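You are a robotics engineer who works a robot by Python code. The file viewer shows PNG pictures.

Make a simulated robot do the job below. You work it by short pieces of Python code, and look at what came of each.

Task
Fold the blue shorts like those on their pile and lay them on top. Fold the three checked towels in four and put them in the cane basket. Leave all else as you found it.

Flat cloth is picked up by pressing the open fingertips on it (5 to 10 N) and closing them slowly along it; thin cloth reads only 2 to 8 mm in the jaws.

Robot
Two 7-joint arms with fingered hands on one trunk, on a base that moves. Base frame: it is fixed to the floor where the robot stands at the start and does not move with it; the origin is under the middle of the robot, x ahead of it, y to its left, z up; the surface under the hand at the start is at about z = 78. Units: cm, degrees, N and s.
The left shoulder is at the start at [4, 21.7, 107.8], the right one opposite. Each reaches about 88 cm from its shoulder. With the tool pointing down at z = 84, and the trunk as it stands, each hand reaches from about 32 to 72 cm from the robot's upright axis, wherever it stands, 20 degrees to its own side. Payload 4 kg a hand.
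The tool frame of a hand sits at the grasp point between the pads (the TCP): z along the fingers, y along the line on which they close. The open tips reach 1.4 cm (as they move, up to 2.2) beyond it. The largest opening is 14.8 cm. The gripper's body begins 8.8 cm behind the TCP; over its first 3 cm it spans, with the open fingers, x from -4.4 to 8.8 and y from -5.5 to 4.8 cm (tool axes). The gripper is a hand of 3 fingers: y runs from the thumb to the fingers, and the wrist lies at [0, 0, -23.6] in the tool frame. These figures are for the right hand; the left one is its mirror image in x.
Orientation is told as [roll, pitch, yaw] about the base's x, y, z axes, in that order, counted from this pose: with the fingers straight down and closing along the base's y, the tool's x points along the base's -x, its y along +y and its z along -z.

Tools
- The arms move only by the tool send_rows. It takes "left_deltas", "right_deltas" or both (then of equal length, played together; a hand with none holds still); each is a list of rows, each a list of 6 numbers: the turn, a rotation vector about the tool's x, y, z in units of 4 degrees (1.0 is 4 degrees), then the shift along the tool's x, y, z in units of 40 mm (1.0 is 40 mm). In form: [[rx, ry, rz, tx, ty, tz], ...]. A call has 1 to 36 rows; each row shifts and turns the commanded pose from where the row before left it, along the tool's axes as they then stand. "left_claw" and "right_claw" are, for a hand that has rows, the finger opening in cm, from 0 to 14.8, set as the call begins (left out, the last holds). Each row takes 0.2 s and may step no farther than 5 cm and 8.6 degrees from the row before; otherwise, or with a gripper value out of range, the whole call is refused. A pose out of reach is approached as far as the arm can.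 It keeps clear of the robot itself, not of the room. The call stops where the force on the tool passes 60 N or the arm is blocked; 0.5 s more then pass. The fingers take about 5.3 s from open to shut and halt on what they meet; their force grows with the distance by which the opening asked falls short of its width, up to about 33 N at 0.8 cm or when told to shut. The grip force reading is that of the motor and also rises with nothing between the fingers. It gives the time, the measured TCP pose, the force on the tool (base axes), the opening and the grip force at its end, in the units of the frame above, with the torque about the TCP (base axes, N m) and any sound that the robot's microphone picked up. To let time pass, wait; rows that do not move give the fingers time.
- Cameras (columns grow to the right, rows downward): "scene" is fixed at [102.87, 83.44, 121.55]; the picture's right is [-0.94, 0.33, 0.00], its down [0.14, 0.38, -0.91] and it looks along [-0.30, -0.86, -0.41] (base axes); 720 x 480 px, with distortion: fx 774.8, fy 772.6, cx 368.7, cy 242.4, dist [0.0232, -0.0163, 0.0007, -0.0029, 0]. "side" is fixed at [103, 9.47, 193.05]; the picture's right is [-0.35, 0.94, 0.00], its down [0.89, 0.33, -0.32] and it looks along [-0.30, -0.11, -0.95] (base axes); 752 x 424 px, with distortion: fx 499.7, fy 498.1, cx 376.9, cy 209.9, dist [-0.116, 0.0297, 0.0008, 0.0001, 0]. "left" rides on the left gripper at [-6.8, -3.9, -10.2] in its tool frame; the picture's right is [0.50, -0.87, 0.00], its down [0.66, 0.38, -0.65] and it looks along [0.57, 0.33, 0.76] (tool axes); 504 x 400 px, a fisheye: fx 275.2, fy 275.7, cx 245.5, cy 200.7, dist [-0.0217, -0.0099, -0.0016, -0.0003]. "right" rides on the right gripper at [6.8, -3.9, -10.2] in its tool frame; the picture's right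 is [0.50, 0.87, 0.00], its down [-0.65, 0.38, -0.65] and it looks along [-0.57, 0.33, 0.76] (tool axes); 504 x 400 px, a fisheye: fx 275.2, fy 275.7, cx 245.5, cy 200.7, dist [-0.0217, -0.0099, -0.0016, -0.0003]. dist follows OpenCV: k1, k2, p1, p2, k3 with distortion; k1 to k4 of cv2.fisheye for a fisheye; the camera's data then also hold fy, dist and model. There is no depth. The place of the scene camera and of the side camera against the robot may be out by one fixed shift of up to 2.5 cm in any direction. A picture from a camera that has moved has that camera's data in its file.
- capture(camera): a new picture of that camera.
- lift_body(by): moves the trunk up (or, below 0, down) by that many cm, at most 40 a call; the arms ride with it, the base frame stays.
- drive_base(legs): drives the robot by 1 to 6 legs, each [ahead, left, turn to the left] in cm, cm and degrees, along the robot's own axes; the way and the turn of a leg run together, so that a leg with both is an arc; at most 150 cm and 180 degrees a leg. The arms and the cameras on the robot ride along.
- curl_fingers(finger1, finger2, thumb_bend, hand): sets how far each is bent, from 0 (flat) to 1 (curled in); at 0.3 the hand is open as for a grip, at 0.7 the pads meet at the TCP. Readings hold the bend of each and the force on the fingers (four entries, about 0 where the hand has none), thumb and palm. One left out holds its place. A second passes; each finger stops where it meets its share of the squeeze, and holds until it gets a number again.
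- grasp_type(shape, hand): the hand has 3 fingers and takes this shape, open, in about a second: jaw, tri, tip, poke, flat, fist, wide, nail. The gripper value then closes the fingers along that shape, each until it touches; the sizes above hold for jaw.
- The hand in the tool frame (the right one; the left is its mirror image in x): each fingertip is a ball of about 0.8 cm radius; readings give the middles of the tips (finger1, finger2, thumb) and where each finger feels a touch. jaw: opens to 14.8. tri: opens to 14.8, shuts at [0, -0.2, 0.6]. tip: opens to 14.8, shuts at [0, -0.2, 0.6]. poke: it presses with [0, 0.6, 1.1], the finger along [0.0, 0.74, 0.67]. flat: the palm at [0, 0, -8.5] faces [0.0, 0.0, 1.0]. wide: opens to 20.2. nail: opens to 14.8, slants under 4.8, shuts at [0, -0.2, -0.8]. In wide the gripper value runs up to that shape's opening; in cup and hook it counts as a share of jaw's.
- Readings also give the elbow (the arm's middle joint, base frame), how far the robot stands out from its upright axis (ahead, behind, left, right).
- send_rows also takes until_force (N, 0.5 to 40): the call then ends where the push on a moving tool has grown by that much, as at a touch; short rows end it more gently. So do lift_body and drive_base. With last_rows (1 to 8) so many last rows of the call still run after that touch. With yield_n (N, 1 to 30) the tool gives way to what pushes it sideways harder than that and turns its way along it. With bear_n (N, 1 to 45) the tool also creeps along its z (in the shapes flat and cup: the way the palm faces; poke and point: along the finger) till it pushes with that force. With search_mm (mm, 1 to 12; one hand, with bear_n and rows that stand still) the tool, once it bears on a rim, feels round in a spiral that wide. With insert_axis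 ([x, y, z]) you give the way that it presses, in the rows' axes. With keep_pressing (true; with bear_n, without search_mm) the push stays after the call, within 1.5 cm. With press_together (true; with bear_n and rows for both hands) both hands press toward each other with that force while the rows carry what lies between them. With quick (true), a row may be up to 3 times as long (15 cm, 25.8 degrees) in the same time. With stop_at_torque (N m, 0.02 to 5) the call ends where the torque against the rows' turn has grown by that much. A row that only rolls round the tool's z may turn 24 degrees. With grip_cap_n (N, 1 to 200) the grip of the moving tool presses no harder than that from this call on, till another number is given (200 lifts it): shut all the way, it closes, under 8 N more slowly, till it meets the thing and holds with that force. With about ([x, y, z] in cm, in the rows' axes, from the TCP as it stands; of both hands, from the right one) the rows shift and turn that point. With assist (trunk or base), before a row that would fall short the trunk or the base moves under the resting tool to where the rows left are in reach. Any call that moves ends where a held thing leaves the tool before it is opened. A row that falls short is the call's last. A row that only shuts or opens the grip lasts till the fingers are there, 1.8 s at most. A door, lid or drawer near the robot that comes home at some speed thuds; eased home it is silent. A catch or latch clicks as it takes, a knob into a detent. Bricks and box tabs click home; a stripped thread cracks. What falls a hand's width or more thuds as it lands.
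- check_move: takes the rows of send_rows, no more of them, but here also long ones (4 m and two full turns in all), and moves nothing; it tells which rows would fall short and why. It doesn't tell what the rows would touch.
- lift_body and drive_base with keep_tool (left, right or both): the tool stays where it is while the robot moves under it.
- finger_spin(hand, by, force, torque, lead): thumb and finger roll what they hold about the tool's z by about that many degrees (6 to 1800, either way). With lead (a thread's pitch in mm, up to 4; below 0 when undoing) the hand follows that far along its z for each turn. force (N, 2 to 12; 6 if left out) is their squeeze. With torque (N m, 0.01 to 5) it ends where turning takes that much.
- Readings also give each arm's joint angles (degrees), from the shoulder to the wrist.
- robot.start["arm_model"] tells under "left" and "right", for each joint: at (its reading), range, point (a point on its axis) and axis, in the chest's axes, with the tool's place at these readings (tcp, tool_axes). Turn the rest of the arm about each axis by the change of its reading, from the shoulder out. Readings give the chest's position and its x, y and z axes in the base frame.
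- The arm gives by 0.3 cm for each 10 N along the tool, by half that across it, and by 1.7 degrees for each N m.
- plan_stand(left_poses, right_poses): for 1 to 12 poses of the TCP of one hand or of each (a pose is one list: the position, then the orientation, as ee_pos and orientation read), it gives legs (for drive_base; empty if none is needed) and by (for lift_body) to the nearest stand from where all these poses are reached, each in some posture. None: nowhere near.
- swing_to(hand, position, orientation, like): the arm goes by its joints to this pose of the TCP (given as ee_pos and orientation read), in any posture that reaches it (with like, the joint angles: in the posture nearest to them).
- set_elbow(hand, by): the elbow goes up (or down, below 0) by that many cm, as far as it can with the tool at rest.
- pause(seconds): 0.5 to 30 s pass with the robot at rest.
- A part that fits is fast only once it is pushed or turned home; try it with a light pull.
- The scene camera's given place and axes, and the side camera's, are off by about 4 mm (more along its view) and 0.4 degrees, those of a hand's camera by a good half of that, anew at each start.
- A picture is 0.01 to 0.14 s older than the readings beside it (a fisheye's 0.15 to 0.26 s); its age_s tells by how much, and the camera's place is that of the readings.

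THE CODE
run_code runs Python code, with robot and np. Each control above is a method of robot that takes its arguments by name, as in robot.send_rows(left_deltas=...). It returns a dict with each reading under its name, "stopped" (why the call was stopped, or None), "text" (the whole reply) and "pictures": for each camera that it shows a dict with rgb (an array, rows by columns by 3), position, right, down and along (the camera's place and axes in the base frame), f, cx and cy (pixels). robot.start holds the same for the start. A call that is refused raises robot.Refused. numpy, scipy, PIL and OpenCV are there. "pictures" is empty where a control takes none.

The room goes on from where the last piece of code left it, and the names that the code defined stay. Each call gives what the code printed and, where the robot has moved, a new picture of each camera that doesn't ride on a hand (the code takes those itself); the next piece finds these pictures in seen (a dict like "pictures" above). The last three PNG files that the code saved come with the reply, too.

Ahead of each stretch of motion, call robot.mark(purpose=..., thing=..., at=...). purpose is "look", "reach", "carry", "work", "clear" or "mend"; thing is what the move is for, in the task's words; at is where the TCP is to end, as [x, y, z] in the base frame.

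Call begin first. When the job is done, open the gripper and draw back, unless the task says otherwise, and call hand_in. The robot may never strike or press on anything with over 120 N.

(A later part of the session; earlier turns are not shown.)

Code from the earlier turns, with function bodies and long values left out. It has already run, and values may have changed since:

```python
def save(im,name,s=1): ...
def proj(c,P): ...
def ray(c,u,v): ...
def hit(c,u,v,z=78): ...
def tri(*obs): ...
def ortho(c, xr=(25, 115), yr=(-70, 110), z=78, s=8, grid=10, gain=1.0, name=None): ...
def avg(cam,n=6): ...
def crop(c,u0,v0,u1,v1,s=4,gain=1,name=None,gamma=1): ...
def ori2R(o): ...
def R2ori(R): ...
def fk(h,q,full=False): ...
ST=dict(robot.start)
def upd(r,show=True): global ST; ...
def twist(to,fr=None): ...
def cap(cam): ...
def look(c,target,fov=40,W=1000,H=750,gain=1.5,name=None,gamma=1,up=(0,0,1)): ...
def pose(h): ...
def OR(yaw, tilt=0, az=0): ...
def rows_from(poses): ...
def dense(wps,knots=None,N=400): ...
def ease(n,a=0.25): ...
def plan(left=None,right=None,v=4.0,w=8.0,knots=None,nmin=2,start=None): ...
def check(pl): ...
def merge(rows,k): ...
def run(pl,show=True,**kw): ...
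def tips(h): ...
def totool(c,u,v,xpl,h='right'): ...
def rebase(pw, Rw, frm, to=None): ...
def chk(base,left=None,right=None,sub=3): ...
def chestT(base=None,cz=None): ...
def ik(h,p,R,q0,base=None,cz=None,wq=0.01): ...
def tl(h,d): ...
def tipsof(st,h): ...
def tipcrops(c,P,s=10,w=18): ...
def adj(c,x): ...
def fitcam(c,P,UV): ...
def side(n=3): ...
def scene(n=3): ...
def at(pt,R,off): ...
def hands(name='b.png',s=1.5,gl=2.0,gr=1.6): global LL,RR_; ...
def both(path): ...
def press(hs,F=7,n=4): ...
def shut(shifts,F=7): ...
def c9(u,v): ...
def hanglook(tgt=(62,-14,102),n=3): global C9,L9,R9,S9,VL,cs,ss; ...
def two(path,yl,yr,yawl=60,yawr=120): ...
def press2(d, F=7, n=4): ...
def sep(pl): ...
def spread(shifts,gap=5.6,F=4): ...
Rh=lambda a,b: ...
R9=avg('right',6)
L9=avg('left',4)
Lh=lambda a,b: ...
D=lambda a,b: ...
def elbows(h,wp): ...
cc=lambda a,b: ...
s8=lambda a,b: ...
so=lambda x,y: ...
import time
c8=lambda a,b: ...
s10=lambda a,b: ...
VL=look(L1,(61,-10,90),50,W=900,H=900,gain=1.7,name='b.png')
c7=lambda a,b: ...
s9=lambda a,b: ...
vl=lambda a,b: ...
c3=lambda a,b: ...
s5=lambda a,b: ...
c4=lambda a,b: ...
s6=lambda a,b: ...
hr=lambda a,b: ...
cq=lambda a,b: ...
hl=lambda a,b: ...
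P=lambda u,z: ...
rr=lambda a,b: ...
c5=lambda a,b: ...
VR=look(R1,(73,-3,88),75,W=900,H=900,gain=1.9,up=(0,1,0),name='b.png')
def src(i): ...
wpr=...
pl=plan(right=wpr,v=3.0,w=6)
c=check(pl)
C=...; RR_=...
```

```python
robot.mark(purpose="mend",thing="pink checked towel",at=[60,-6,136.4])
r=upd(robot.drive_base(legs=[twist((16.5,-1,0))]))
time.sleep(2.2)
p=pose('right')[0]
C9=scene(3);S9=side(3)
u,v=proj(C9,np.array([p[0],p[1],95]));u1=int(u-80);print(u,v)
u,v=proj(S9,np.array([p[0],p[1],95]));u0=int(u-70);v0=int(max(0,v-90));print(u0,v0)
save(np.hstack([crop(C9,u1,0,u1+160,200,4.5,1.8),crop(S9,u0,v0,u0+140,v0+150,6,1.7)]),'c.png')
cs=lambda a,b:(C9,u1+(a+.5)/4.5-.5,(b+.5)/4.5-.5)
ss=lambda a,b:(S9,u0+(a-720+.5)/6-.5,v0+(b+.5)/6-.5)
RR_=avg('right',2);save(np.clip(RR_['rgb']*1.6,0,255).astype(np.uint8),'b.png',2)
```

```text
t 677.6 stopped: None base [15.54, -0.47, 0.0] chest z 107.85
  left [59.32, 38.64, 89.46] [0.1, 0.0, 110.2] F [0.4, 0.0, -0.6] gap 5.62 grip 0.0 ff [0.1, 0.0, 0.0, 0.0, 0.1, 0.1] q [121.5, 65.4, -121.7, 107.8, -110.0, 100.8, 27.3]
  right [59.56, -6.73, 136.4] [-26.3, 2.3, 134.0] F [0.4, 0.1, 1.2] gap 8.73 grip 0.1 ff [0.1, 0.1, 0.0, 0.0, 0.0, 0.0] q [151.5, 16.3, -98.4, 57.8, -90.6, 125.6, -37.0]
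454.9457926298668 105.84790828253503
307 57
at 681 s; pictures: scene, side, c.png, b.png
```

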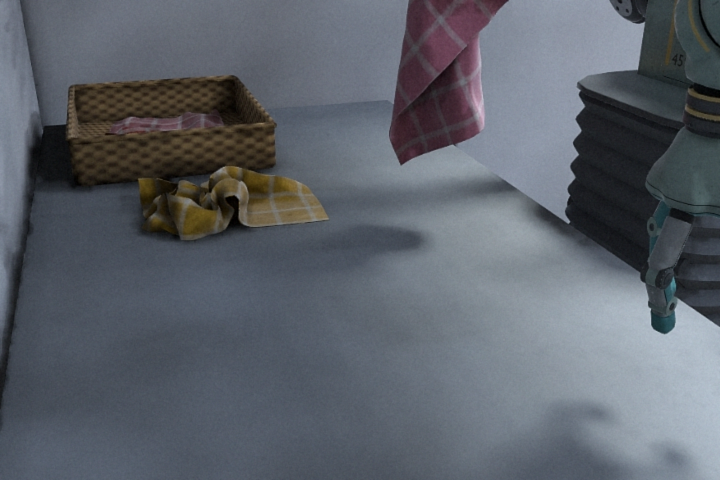

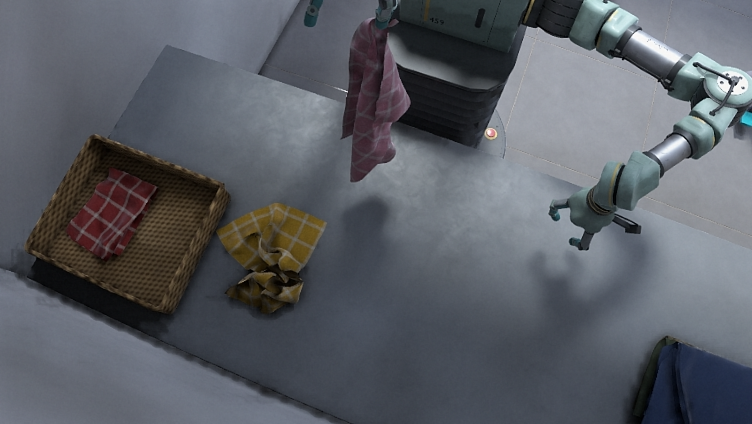

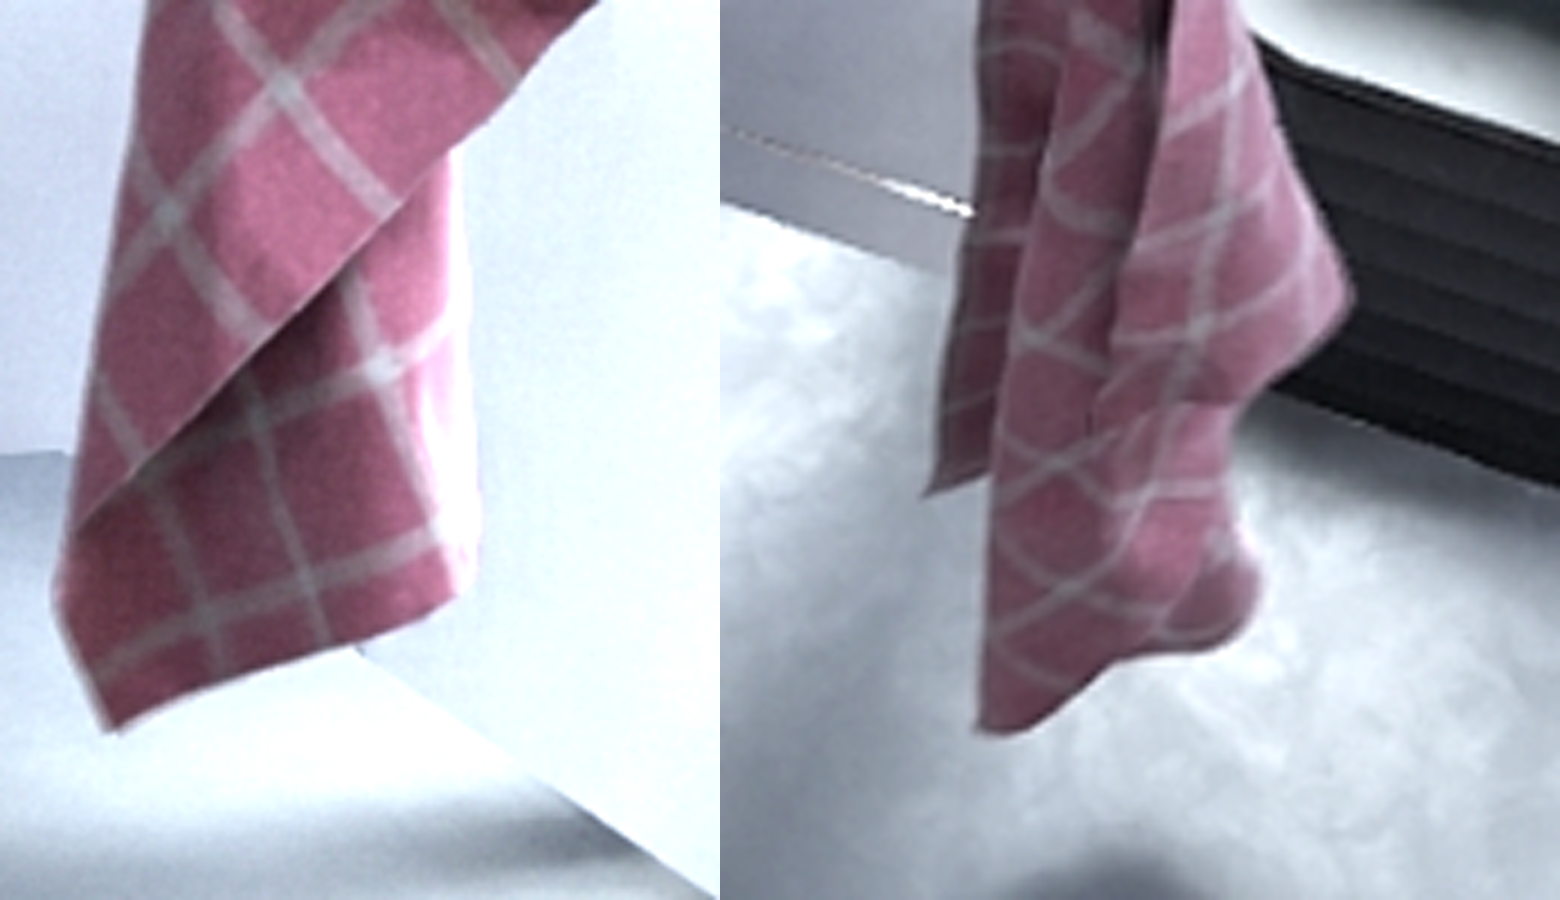

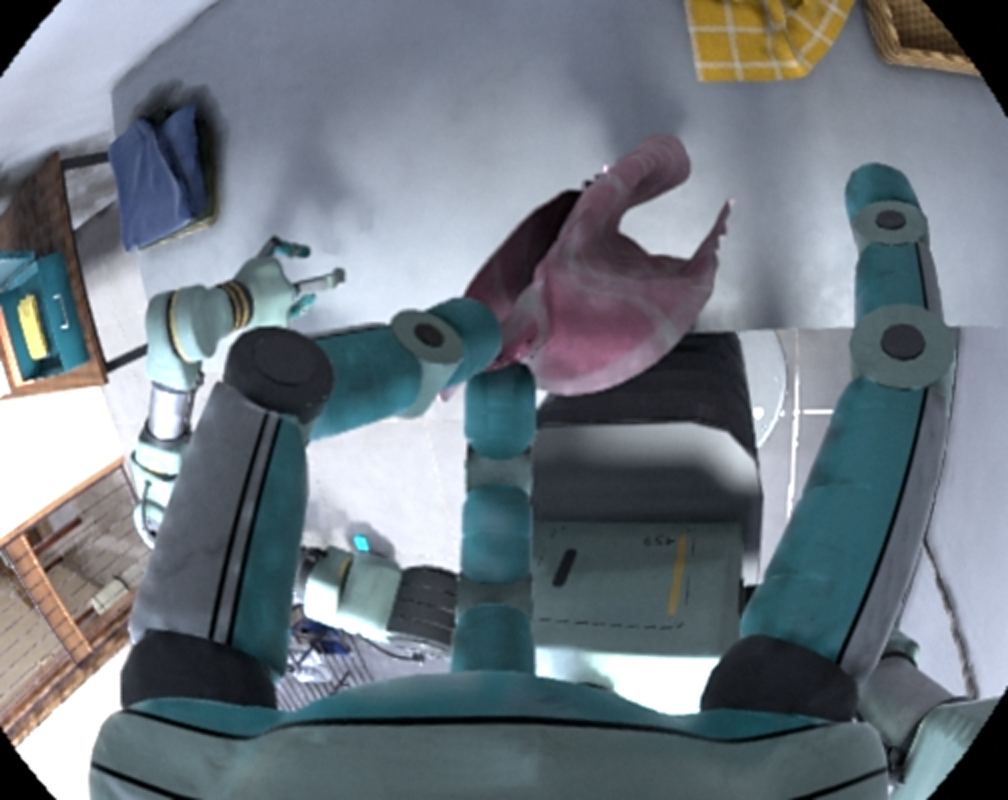

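```python
rr=lambda a,b:(RR_,(a+.5)/2-.5,(b+.5)/2-.5)
print('flap tip',tri(ss(924,496),rr(731,201)))
print('lowest',tri(cs(113,733),ss(985,732)),tri(cs(113,733),ss(1010,736)))
print(tips('right'))
look(RR_,(60,-9,100),45,W=900,H=900,gain=2.0,name='a.png',up=(1,0,0))
crop(S9,320,0,430,200,5,1.9,'c.png')
for z in (90,95,100,105,110): print(z,hit(*rr(731,201),z).round(1),hit(*rr(700,262),z).round(1),hit(*rr(680,145),z).round(1),hit(*rr(620,225),z).round(1))
```

```text
flap tip (array([ 60.85, -14.59,  95.78]), [0.20193234178112218, 0.20193234178113012])
lowest (array([ 65.46, -11.16,  86.52]), [0.0888733827978547, 0.08887338279784435]) (array([ 65.64, -10.18,  86.9 ]), [0.3004281005696793, 0.3004281005696516])
[[ 62.33 -16.2  134.81]
 [ 58.57  -6.44 135.65]
 [ 60.08  -6.17 136.28]]
90 [ 60.5 -14.7  90. ] [ 54.5 -10.6  90. ] [ 66.7 -10.4  90. ] [59.2 -2.7 90. ]
95 [ 60.7 -14.4  95. ] [ 55.2 -10.7  95. ] [ 66.4 -10.6  95. ] [59.6 -3.5 95. ]
100 [ 61.  -14.2 100. ] [ 56.  -10.8 100. ] [ 66.1 -10.7 100. ] [ 59.9  -4.3 100. ]
105 [ 61.2 -14.  105. ] [ 56.8 -10.9 105. ] [ 65.8 -10.8 105. ] [ 60.3  -5.1 105. ]
110 [ 61.4 -13.7 110. ] [ 57.5 -11.  110. ] [ 65.5 -10.9 110. ] [ 60.6  -5.9 110. ]
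at 681 s; pictures: a.png, c.png
```

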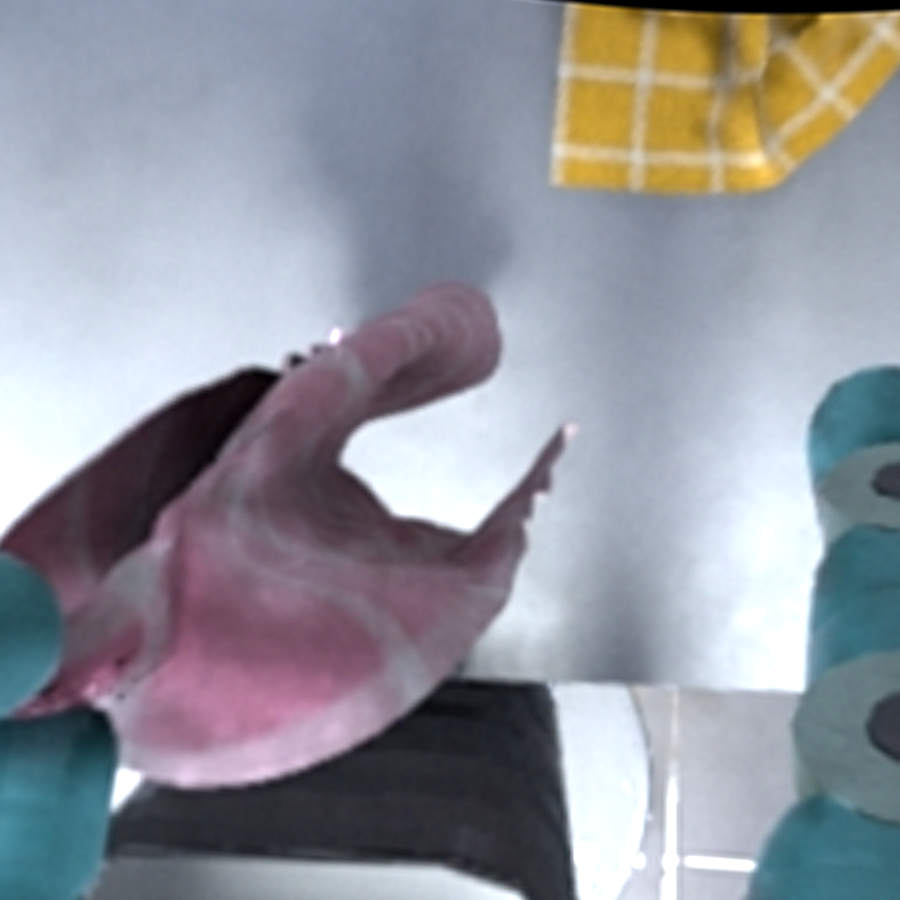

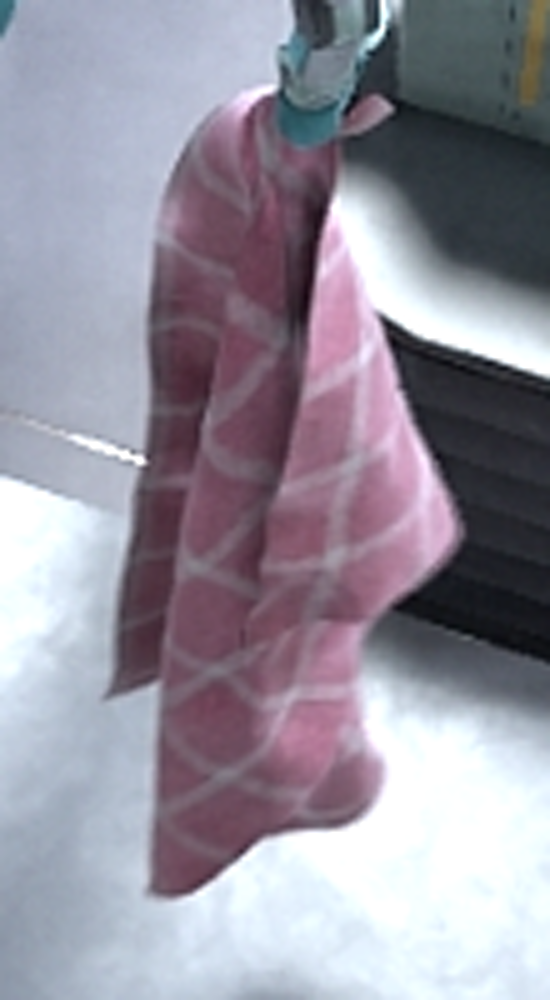

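```python
wr=[((57.3,-7,133.8),OR(186,20,218)),((55,-7,131.5),OR(239,15,215))]
wl=[((62,25,93),OR(92,35,80)),((66,10.5,93),OR(75,72,75))]
pl=plan(left=wl,right=wr,v=2.2,w=5)
c=check(pl);elbows('right',wr);elbows('left',wl)
if 'every row' in c['text']:
    robot.mark(purpose='reach',thing='long-side corner of the pink checked towel',at=[63,-5,93])
    run(pl,left_claw=6)
    time.sleep(2.2)
    def look4(tgt,n=2):
        global C9,S9,L9,R9,VL,VR,cs,ss
        C9=scene(n);S9=side(n);L9=avg('left',n);R9=avg('right',n)
        u,v=proj(C9,np.array(tgt,float));u1=int(np.clip(u-90,0,540));v1=int(np.clip(v-110,0,280))
        u,v=proj(S9,np.array(tgt,float));u0=int(np.clip(u-60,0,630));v0=int(np.clip(v-90,0,270))
        save(np.hstack([crop(C9,u1,v1,u1+180,v1+200,4.5,1.8),crop(S9,u0,v0,u0+120,v0+150,6,1.7)]),'c.png')
        cs=lambda a,b:(C9,u1+(a+.5)/4.5-.5,v1+(b+.5)/4.5-.5)
        ss=lambda a,b:(S9,u0+(a-810+.5)/6-.5,v0+(b+.5)/6-.5)
        VL=look(L9,tgt,70,W=800,H=800,gain=1.7,name='a.png')
        VR=look(R9,tgt,45,W=800,H=800,gain=1.9,name='b.png',up=(1,0,0))
    look4((59,-5,93))
```

```text
26 rows: every row is in reach
left fingertips at the last pose, as now bent (base frame): [[64.4, 11.4, 89.8], [63.9, 9.5, 95.7], [69.3, 9.0, 92.8]]
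right fingertips at the last pose, as now bent (base frame): [[63.4, -2.4, 134.4], [55.3, -8.1, 131.0], [54.6, -6.6, 131.0]]
[ 57.3  -7.  133.8] err 0.00 elbow [ 37.2 -29.7 139.2]
[ 55.   -7.  131.5] err 0.00 elbow [ 37.  -30.1 139.2]
[62 25 93] err 0.00 elbow [ 39.7  51.4 112.8]
[66.  10.5 93. ] err 0.00 elbow [ 47.1  44.9 103.1]
t 689.1 stopped: None base [15.54, -0.47, 0.0] chest z 107.61
  left [66.01, 10.56, 92.99] [0.7, 72.0, 75.6] F [0.2, 2.8, 2.5] gap 5.98 grip 0.1 ff [0.0, 0.0, 0.1, 0.0, 0.0, 0.0] q [82.3, 45.7, -90.1, 80.0, -44.9, 82.5, -24.0]
  right [54.95, -6.99, 131.46] [6.2, 13.6, -120.4] F [0.0, 1.1, 0.4] gap 8.73 grip 0.0 ff [0.0, 0.0, 0.2, 0.1, 0.1, 0.1] q [152.7, 17.5, -100.0, 69.3, -89.4, 131.6, -138.2]
at 689 s; pictures: scene, side, c.png, a.png, b.png
```

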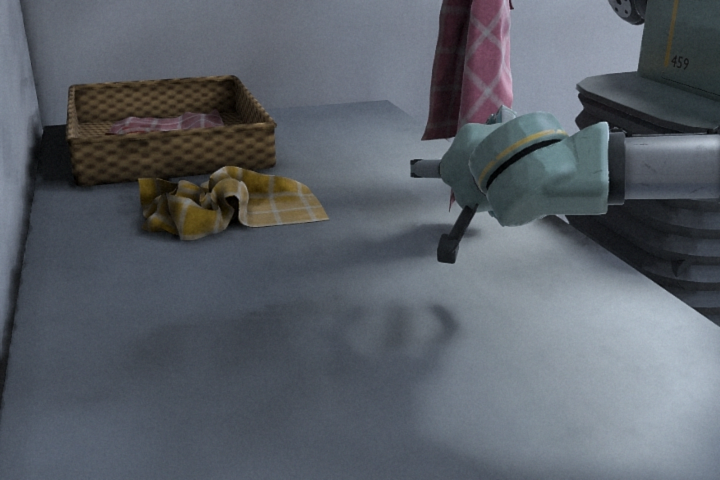

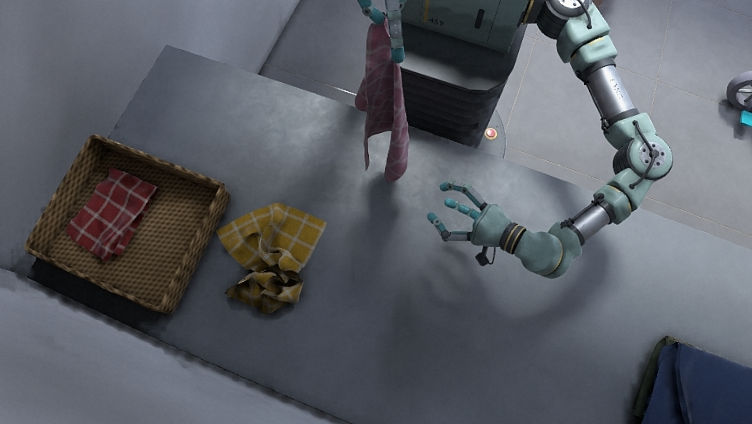

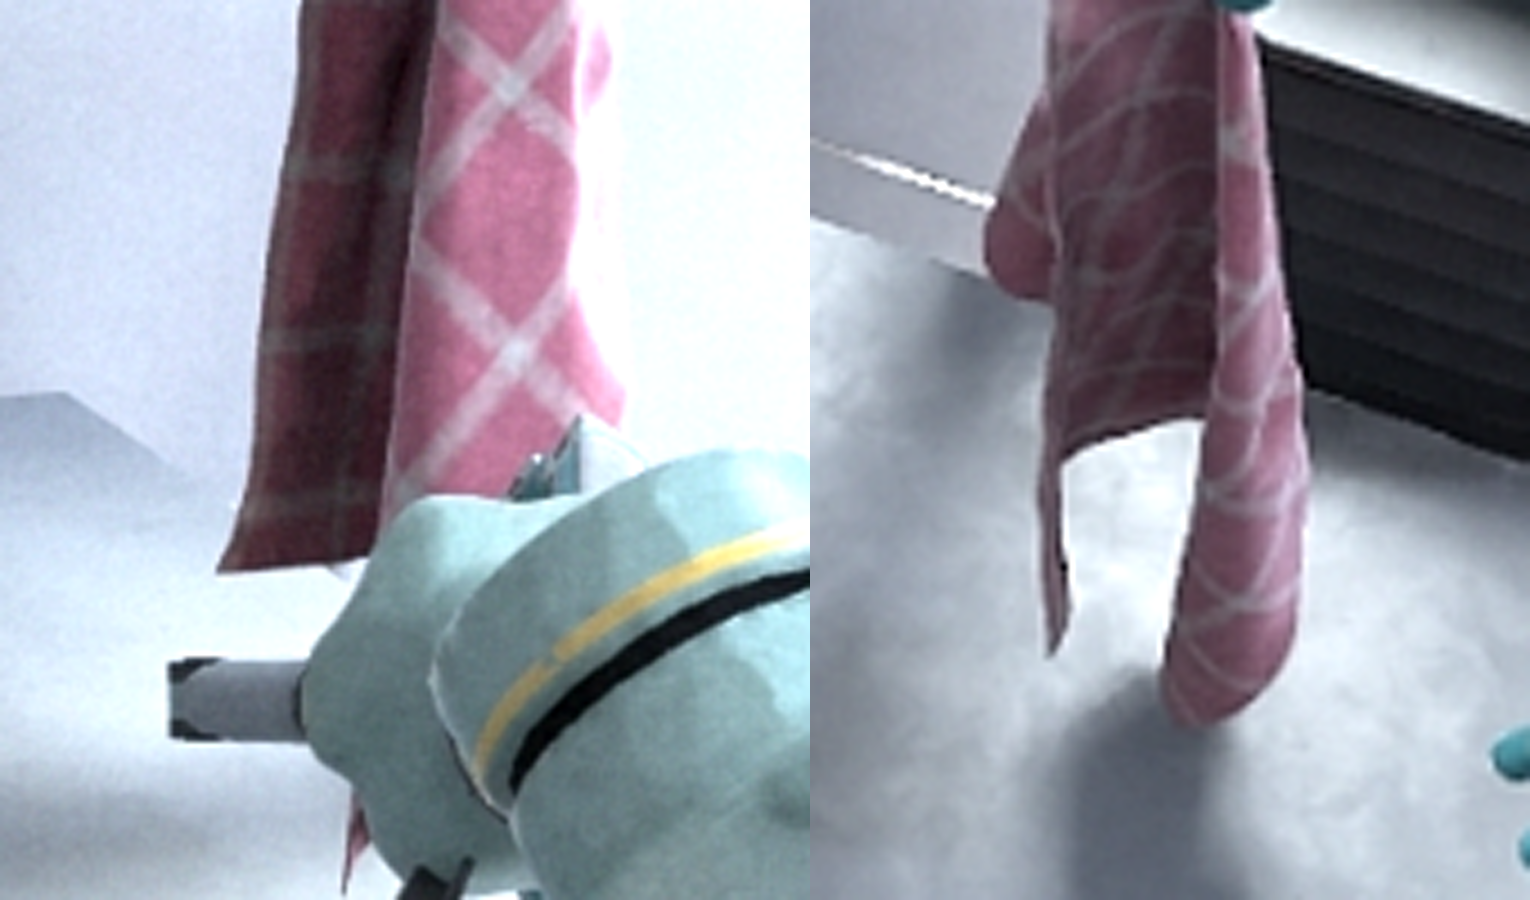

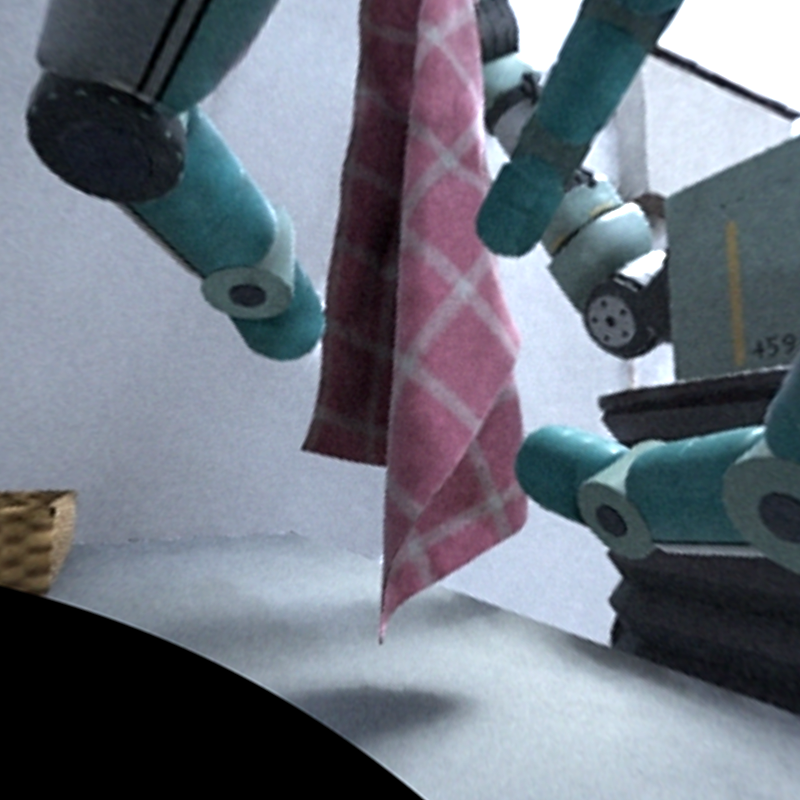

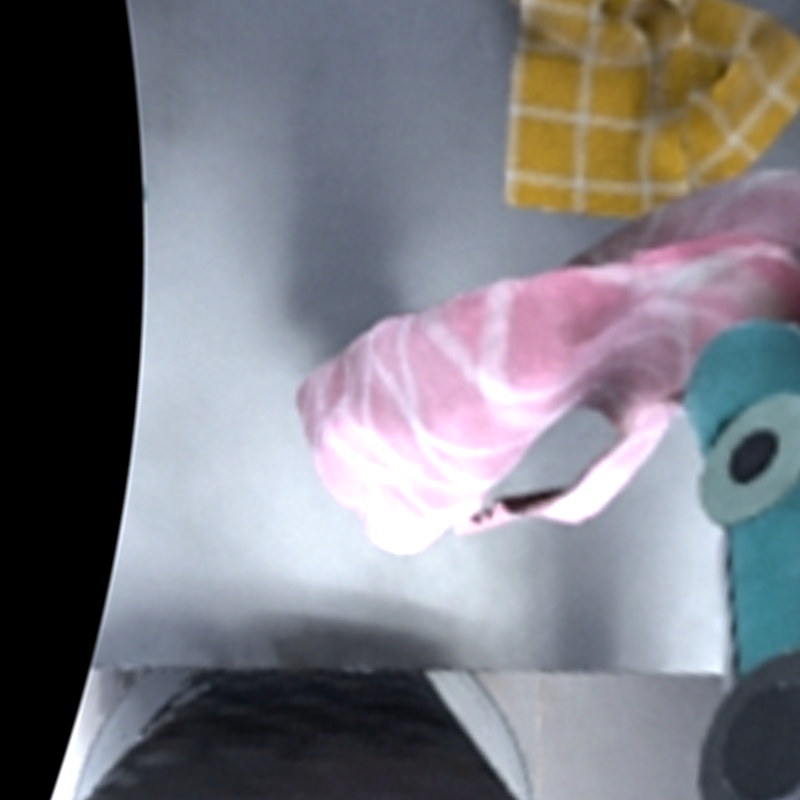

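```python
T,e=tri(cs(217,573),ss(1050,657),(VL,303,449));print(T,e)
# points along the flap's lower edge and its long edge
for (a,b) in [(1060,600),(1062,465),(1200,415),(1180,720),(1160,680)]:
    print((a,b),[hit(*ss(a,b),z).round(1) for z in (86,90,93)])
def ray_on_plane(c,u,v,p0,n):
    a=hit(c,u,v,60.);o=np.array(c['position'],float);d=a-o;return o+d*((p0-o)@n)/(d@n)
for az in (10,20,30):
    n=np.array([-np.sin(np.radians(az)),np.cos(np.radians(az)),0])
    print(az,[ray_on_plane(*cs(a,b),T,n).round(1) for a,b in [(365,557),(243,500),(262,350)]])
print(tri(cs(365,557),(VL,386,465)))
print('lowest',tri(cs(345,895),(VL,381,643)))
for az,t in [(35,68),(30,68),(40,72)]:
    w=[((66,4,93),OR(55,70,55)),((61.5,-7,93),OR(az,t,az))]
    chk(None,left=w);elbows('left',w)
```

```text
[63.53 -8.02 90.42] [0.16691404091355194, 0.1852198526415087, 0.3487136641173817]
(1060, 600) [array([59.6, -9.3, 86. ]), array([61.3, -8.6, 90. ]), array([62.5, -8.1, 93. ])]
(1062, 465) [array([ 54.1, -11.3,  86. ]), array([ 56. , -10.5,  90. ]), array([ 57.4, -10. ,  93. ])]
(1200, 415) [array([50.1, -7. , 86. ]), array([52.1, -6.3, 90. ]), array([53.6, -5.9, 93. ])]
(1180, 720) [array([62.7, -3.2, 86. ]), array([64.2, -2.7, 90. ]), array([65.4, -2.4, 93. ])]
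(1160, 680) [array([61.4, -4.5, 86. ]), array([63., -4., 90.]), array([64.2, -3.6, 93. ])]
10 [array([58.5, -8.9, 90.2]), array([62.9, -8.1, 92.5]), array([62.4, -8.2, 96.9])]
20 [array([ 57.9, -10.1,  89.8]), array([62.8, -8.3, 92.5]), array([62.3, -8.5, 96.9])]
30 [array([ 57.1, -11.7,  89.2]), array([62.8, -8.5, 92.4]), array([62.1, -8.8, 96.8])]
(array([ 57.47, -10.29,  89.66]), [0.28433701411018186, 0.284337014110185])
lowest (array([61.37, -2.78, 81.82]), [0.20568792816793924, 0.20568792816795448])
every row is in reach
left fingertips at the last pose, as now bent (base frame): [[61.0, -5.1, 89.7], [58.9, -6.5, 95.8], [63.2, -10.5, 92.7]]
[66  4 93] err 0.00 elbow [ 53.8  34.2 105. ]
[61.5 -7.  93. ] err 0.00 elbow [ 56.2  20.7 105.8]
every row is in reach
left fingertips at the last pose, as now bent (base frame): [[61.1, -5.1, 89.7], [59.0, -6.3, 95.8], [62.9, -10.6, 92.7]]
[66  4 93] err 0.00 elbow [ 53.8  34.2 105. ]
[61.5 -7.  93. ] err 0.02 elbow [ 56.   16.9 106. ]
every row is in reach
left fingertips at the last pose, as now bent (base frame): [[60.6, -5.3, 89.6], [59.0, -6.6, 95.9], [63.5, -10.3, 92.8]]
[66  4 93] err 0.00 elbow [ 53.8  34.2 105. ]
[61.5 -7.  93. ] err 0.00 elbow [ 56.1  23.3 104.4]
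at 689 s; pictures: scene, side
```

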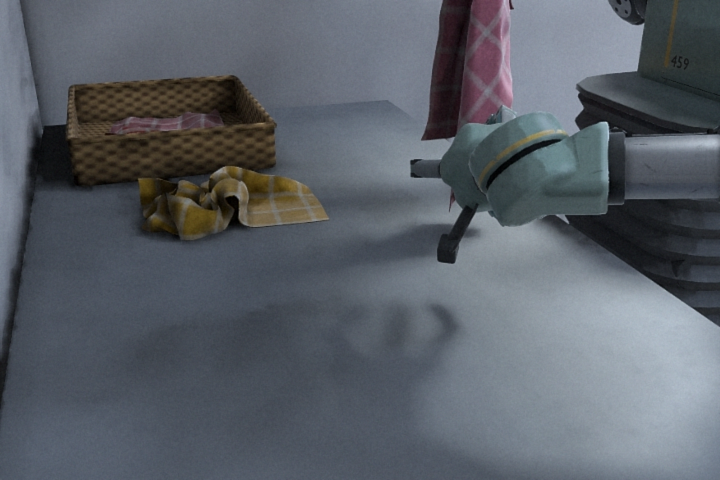

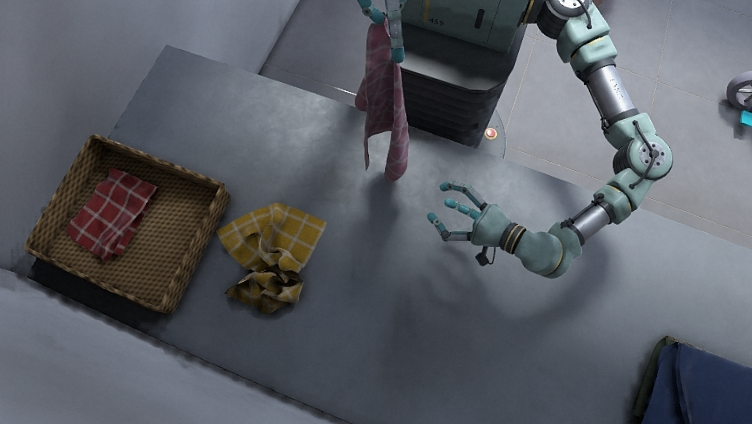

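```python
wr=[((52.5,-1,131.5),OR(262,15,220))]
wl=[((66,4.5,93.2),OR(42,66,42))]
pl=plan(left=wl,right=wr,v=0.9,w=4)
c=check(pl);elbows('right',wr);elbows('left',wl)
if 'every row' in c['text']:
    run(pl)
    time.sleep(2.2)
    look4((58,0,93))
    print(tips('left'))
```

```text
11 rows: every row is in reach
left fingertips at the last pose, as now bent (base frame): [[65.3, 6.4, 89.9], [63.3, 4.6, 95.9], [68.1, 1.3, 93.0]]
right fingertips at the last pose, as now bent (base frame): [[58.3, 6.6, 134.4], [53.2, -2.0, 131.0], [52.0, -0.8, 131.0]]
[ 52.5  -1.  131.5] err 0.00 elbow [ 37.3 -26.2 139.6]
[66.   4.5 93.2] err 0.02 elbow [ 55.7  27.5 107. ]
t 693.0 stopped: None base [15.54, -0.47, 0.0] chest z 107.61
  left [66.0, 4.52, 93.19] [0.1, 65.9, 42.1] F [-0.5, 1.9, 2.6] gap 5.98 grip 0.0 ff [0.0, 0.0, 0.0, 0.0, 0.1, 0.0] q [89.8, 16.0, -102.4, 43.3, -68.7, 133.6, -66.8]
  right [52.49, -1.02, 131.48] [10.1, 11.4, -96.9] F [0.3, -0.3, 0.4] gap 8.71 grip 0.1 ff [0.1, 0.1, 0.0, 0.0, 0.0, 0.1] q [152.0, 11.7, -94.8, 68.2, -86.7, 129.4, -152.6]
[[65.34  6.43 89.97]
 [63.29  4.7  95.99]
 [68.1   1.32 92.95]]
at 694 s; pictures: scene, side, c.png, a.png, b.png
```

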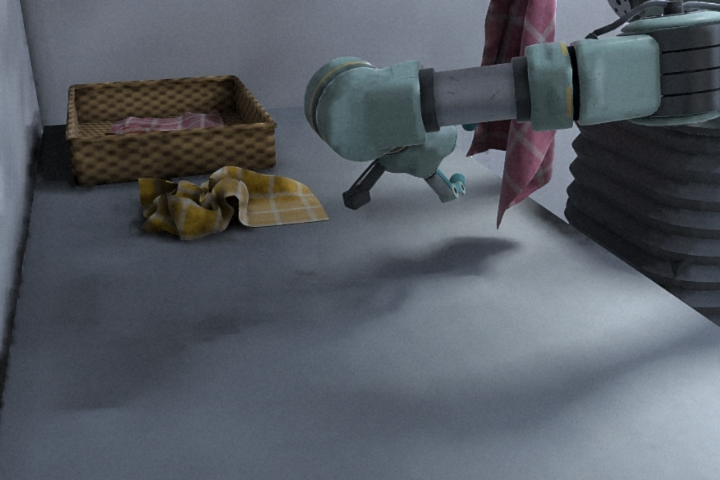

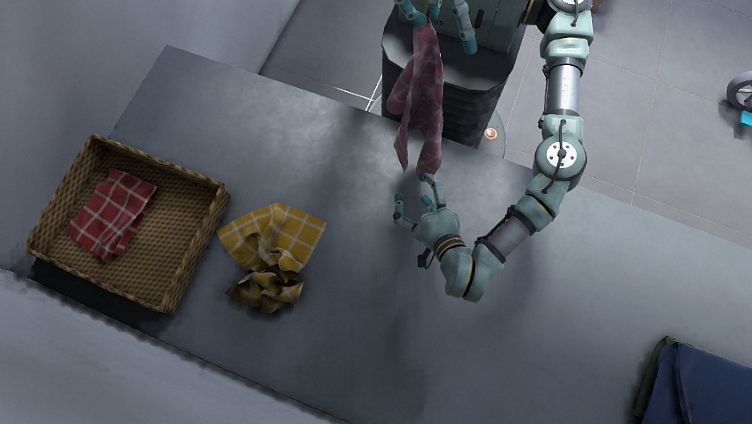

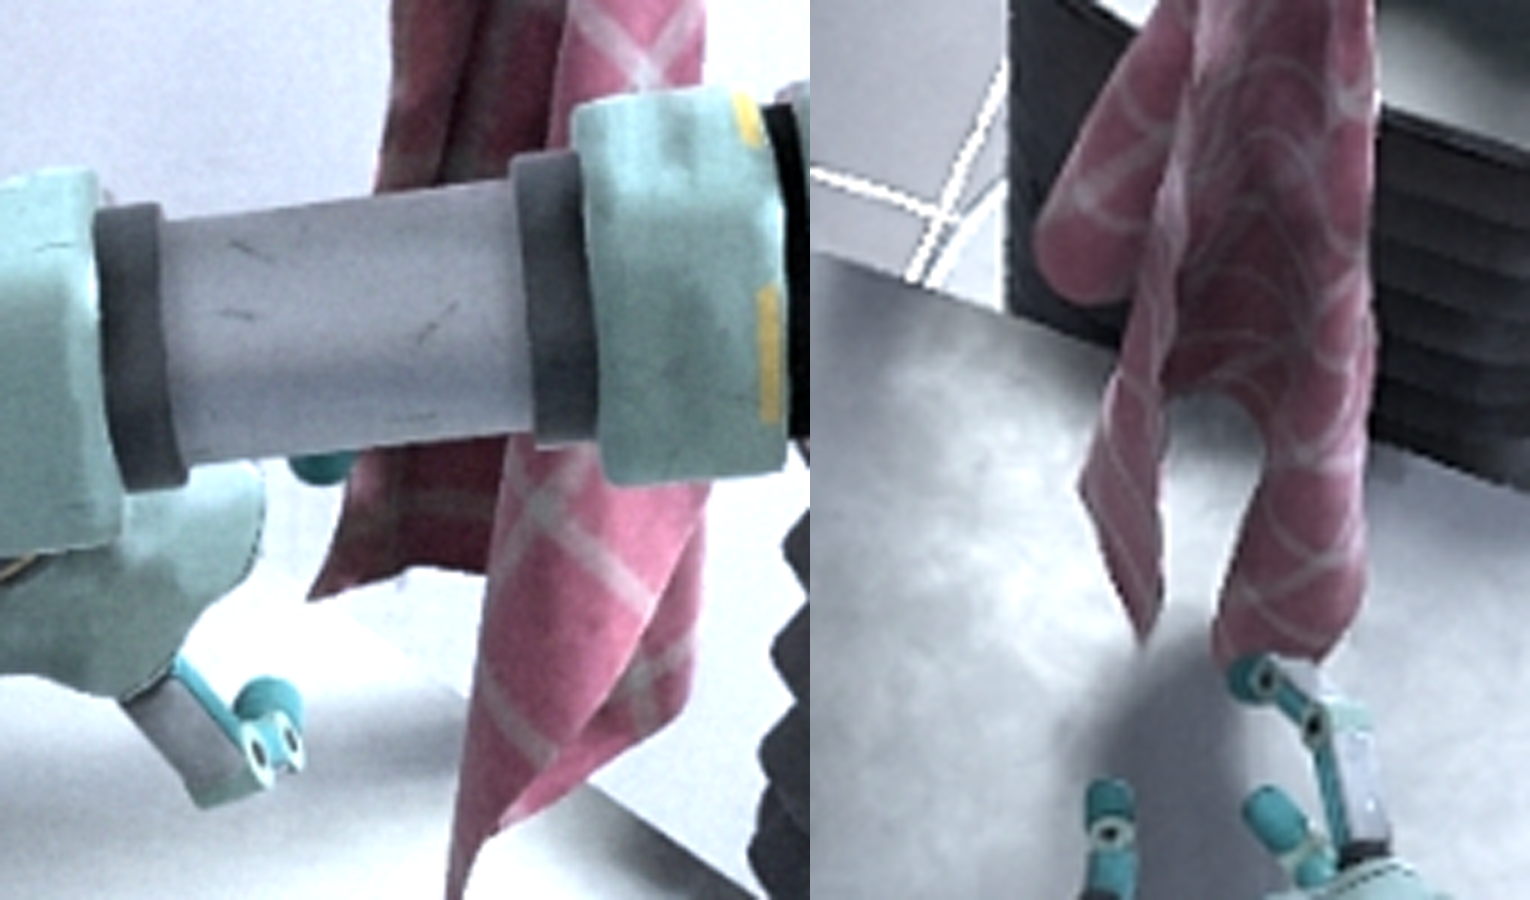

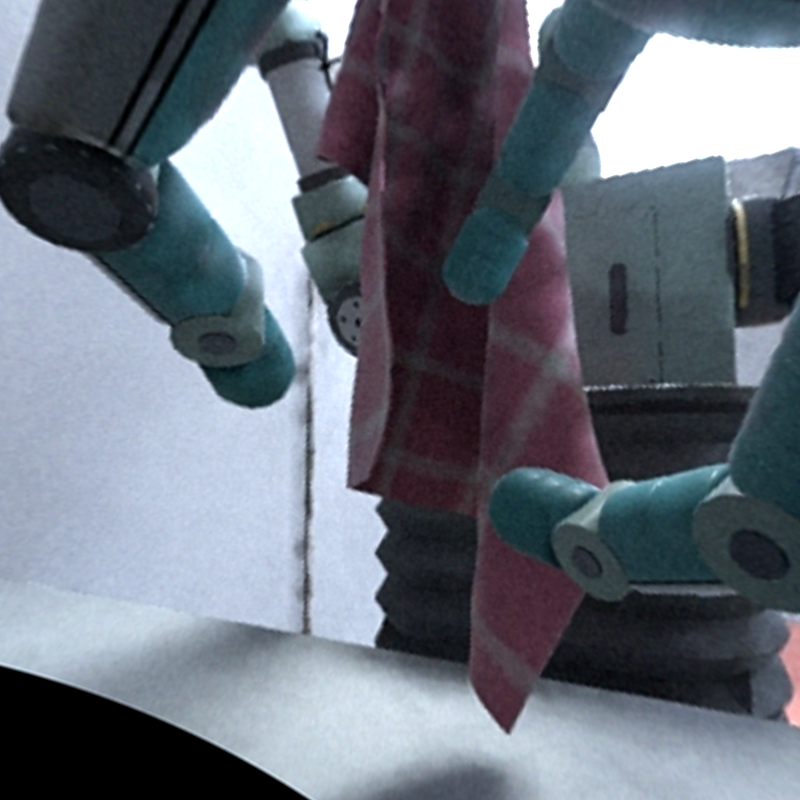

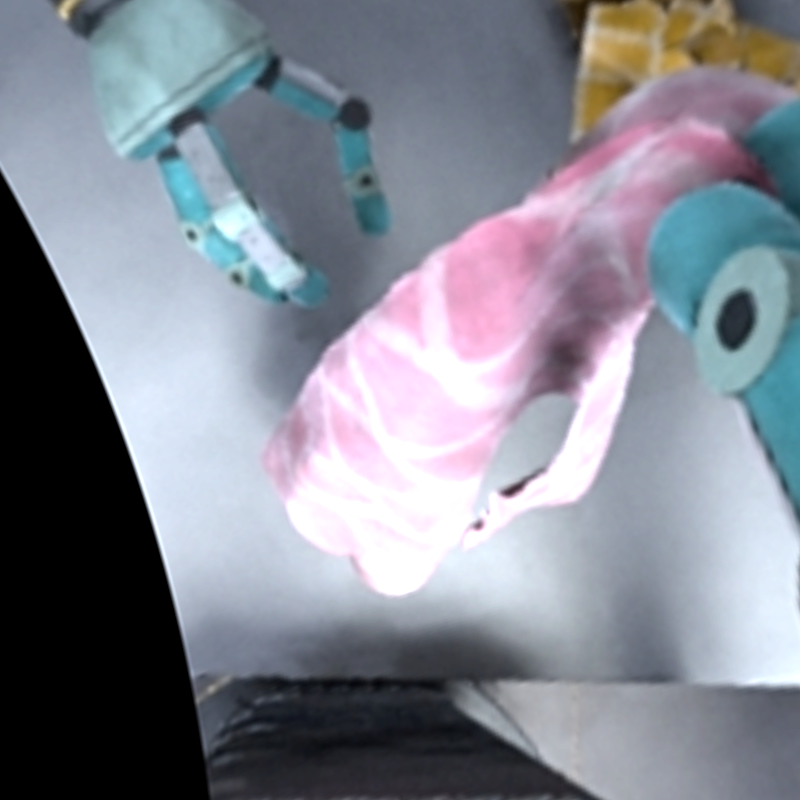

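```python
T,e=tri(cs(305,601),ss(1143,645),(VL,347,488));print('tip',T,e)
print('bottom edge',tri(cs(420,565),ss(1080,487)),tri(cs(420,565),(VL,350,487)))
print('long edge',tri(cs(346,500),(VL,362,440)))
def epi(c1,u,v,c2,zs):
    for z in zs:
        P=hit(c1,u,v,z);print(P.round(1),np.round(proj(c2,P)))
print('long edge from scene');
o=np.array(C9['position'],float)
for a,b in [(346,500),(335,550),(420,565)]:
    c,u,v=cs(a,b);d=hit(c,u,v,80)-o
    for y in (-3,-2,-1,0,1):
        P=o+d*(y-o[1])/d[1];uv=proj(S9,P);uv0=ss(810,0)
        print((a,b),P.round(1),'side',np.round([(uv[0]-uv0[1])*6+810,(uv[1]-uv0[2])*6]),'left',np.round(proj(VL,P)))
```

```text
tip [60.94 -0.25 90.04] [0.181215369133758, 0.2799377495174402, 0.3095593024566018]
bottom edge (array([55.15, -4.46, 89.43]), [0.05954141578960527, 0.05954141578961672]) (array([55.38, -3.86, 89.54]), [0.10783439795372851, 0.1078343979537254])
long edge (array([58.92, -1.48, 92.01]), [0.6195751734005857, 0.619575173400562])
long edge from scene
(346, 500) [58.4 -3.  92.1] side [1091.  541.] left [328. 424.]
(346, 500) [58.9 -2.  92.5] side [1112.  558.] left [342. 414.]
(346, 500) [59.5 -1.  92.8] side [1133.  575.] left [358. 404.]
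(346, 500) [60.   0.  93.1] side [1155.  593.] left [375. 392.]
(346, 500) [60.5  1.  93.4] side [1177.  611.] left [393. 380.]
(335, 550) [58.7 -3.  90.7] side [1087.  563.] left [324. 460.]
(335, 550) [59.2 -2.  91. ] side [1108.  580.] left [338. 452.]
(335, 550) [59.7 -1.  91.4] side [1129.  597.] left [354. 442.]
(335, 550) [60.2 -0.  91.7] side [1151.  614.] left [371. 432.]
(335, 550) [60.8  1.  92. ] side [1172.  632.] left [390. 421.]
(420, 565) [55.9 -3.  90. ] side [1111.  509.] left [360. 476.]
(420, 565) [56.5 -2.  90.3] side [1132.  525.] left [374. 469.]
(420, 565) [57.  -1.  90.7] side [1152.  543.] left [389. 461.]
(420, 565) [57.6  0.  91. ] side [1173.  560.] left [405. 453.]
(420, 565) [58.1  1.  91.3] side [1195.  577.] left [423. 443.]
at 694 s; pictures: none, as the robot has not moved
```

```python
robot.mark(purpose='reach',thing='long-side corner of the pink checked towel',at=[58.4,-0.9,92.5])
wl=[((58.4,-0.9,92.5),OR(40,66,40))]
pl=plan(left=wl,v=1.3,w=4)
c=check(pl)
if 'every row' in c['text']:
    run(pl,left_claw=5.4)
    look4((58,0,93));print(tips('left'))
    save(np.clip(L9['rgb']*1.7,0,255).astype(np.uint8),'a.png',2.2)
```

```text
9 rows: every row is in reach
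left fingertips at the last pose, as now bent (base frame): [[57.8, 1.0, 89.2], [55.7, -0.7, 95.2], [60.4, -4.2, 92.3]]
t 697.2 stopped: None base [15.54, -0.47, 0.0] chest z 107.97
  left [58.37, -1.0, 92.45] [-0.7, 65.9, 39.6] F [-0.6, 1.9, 2.4] gap 5.29 grip 0.1 ff [0.0, 0.0, 0.1, 0.1, 0.0, 0.1] q [86.8, 22.2, -95.2, 72.7, -57.7, 104.3, -39.2]
  right [52.52, -1.02, 131.51] [10.1, 11.3, -96.9] F [0.2, 0.7, 0.6] gap 8.71 grip 0.1 ff [0.1, 0.0, 0.1, 0.0, 0.0, 0.0] q [151.6, 12.0, -94.4, 69.1, -86.6, 128.7, -151.7]
[[57.8   0.69 89.5 ]
 [55.86 -0.87 94.96]
 [60.27 -4.06 92.23]]
at 697 s; pictures: scene, side, c.png, b.png, a.png
```

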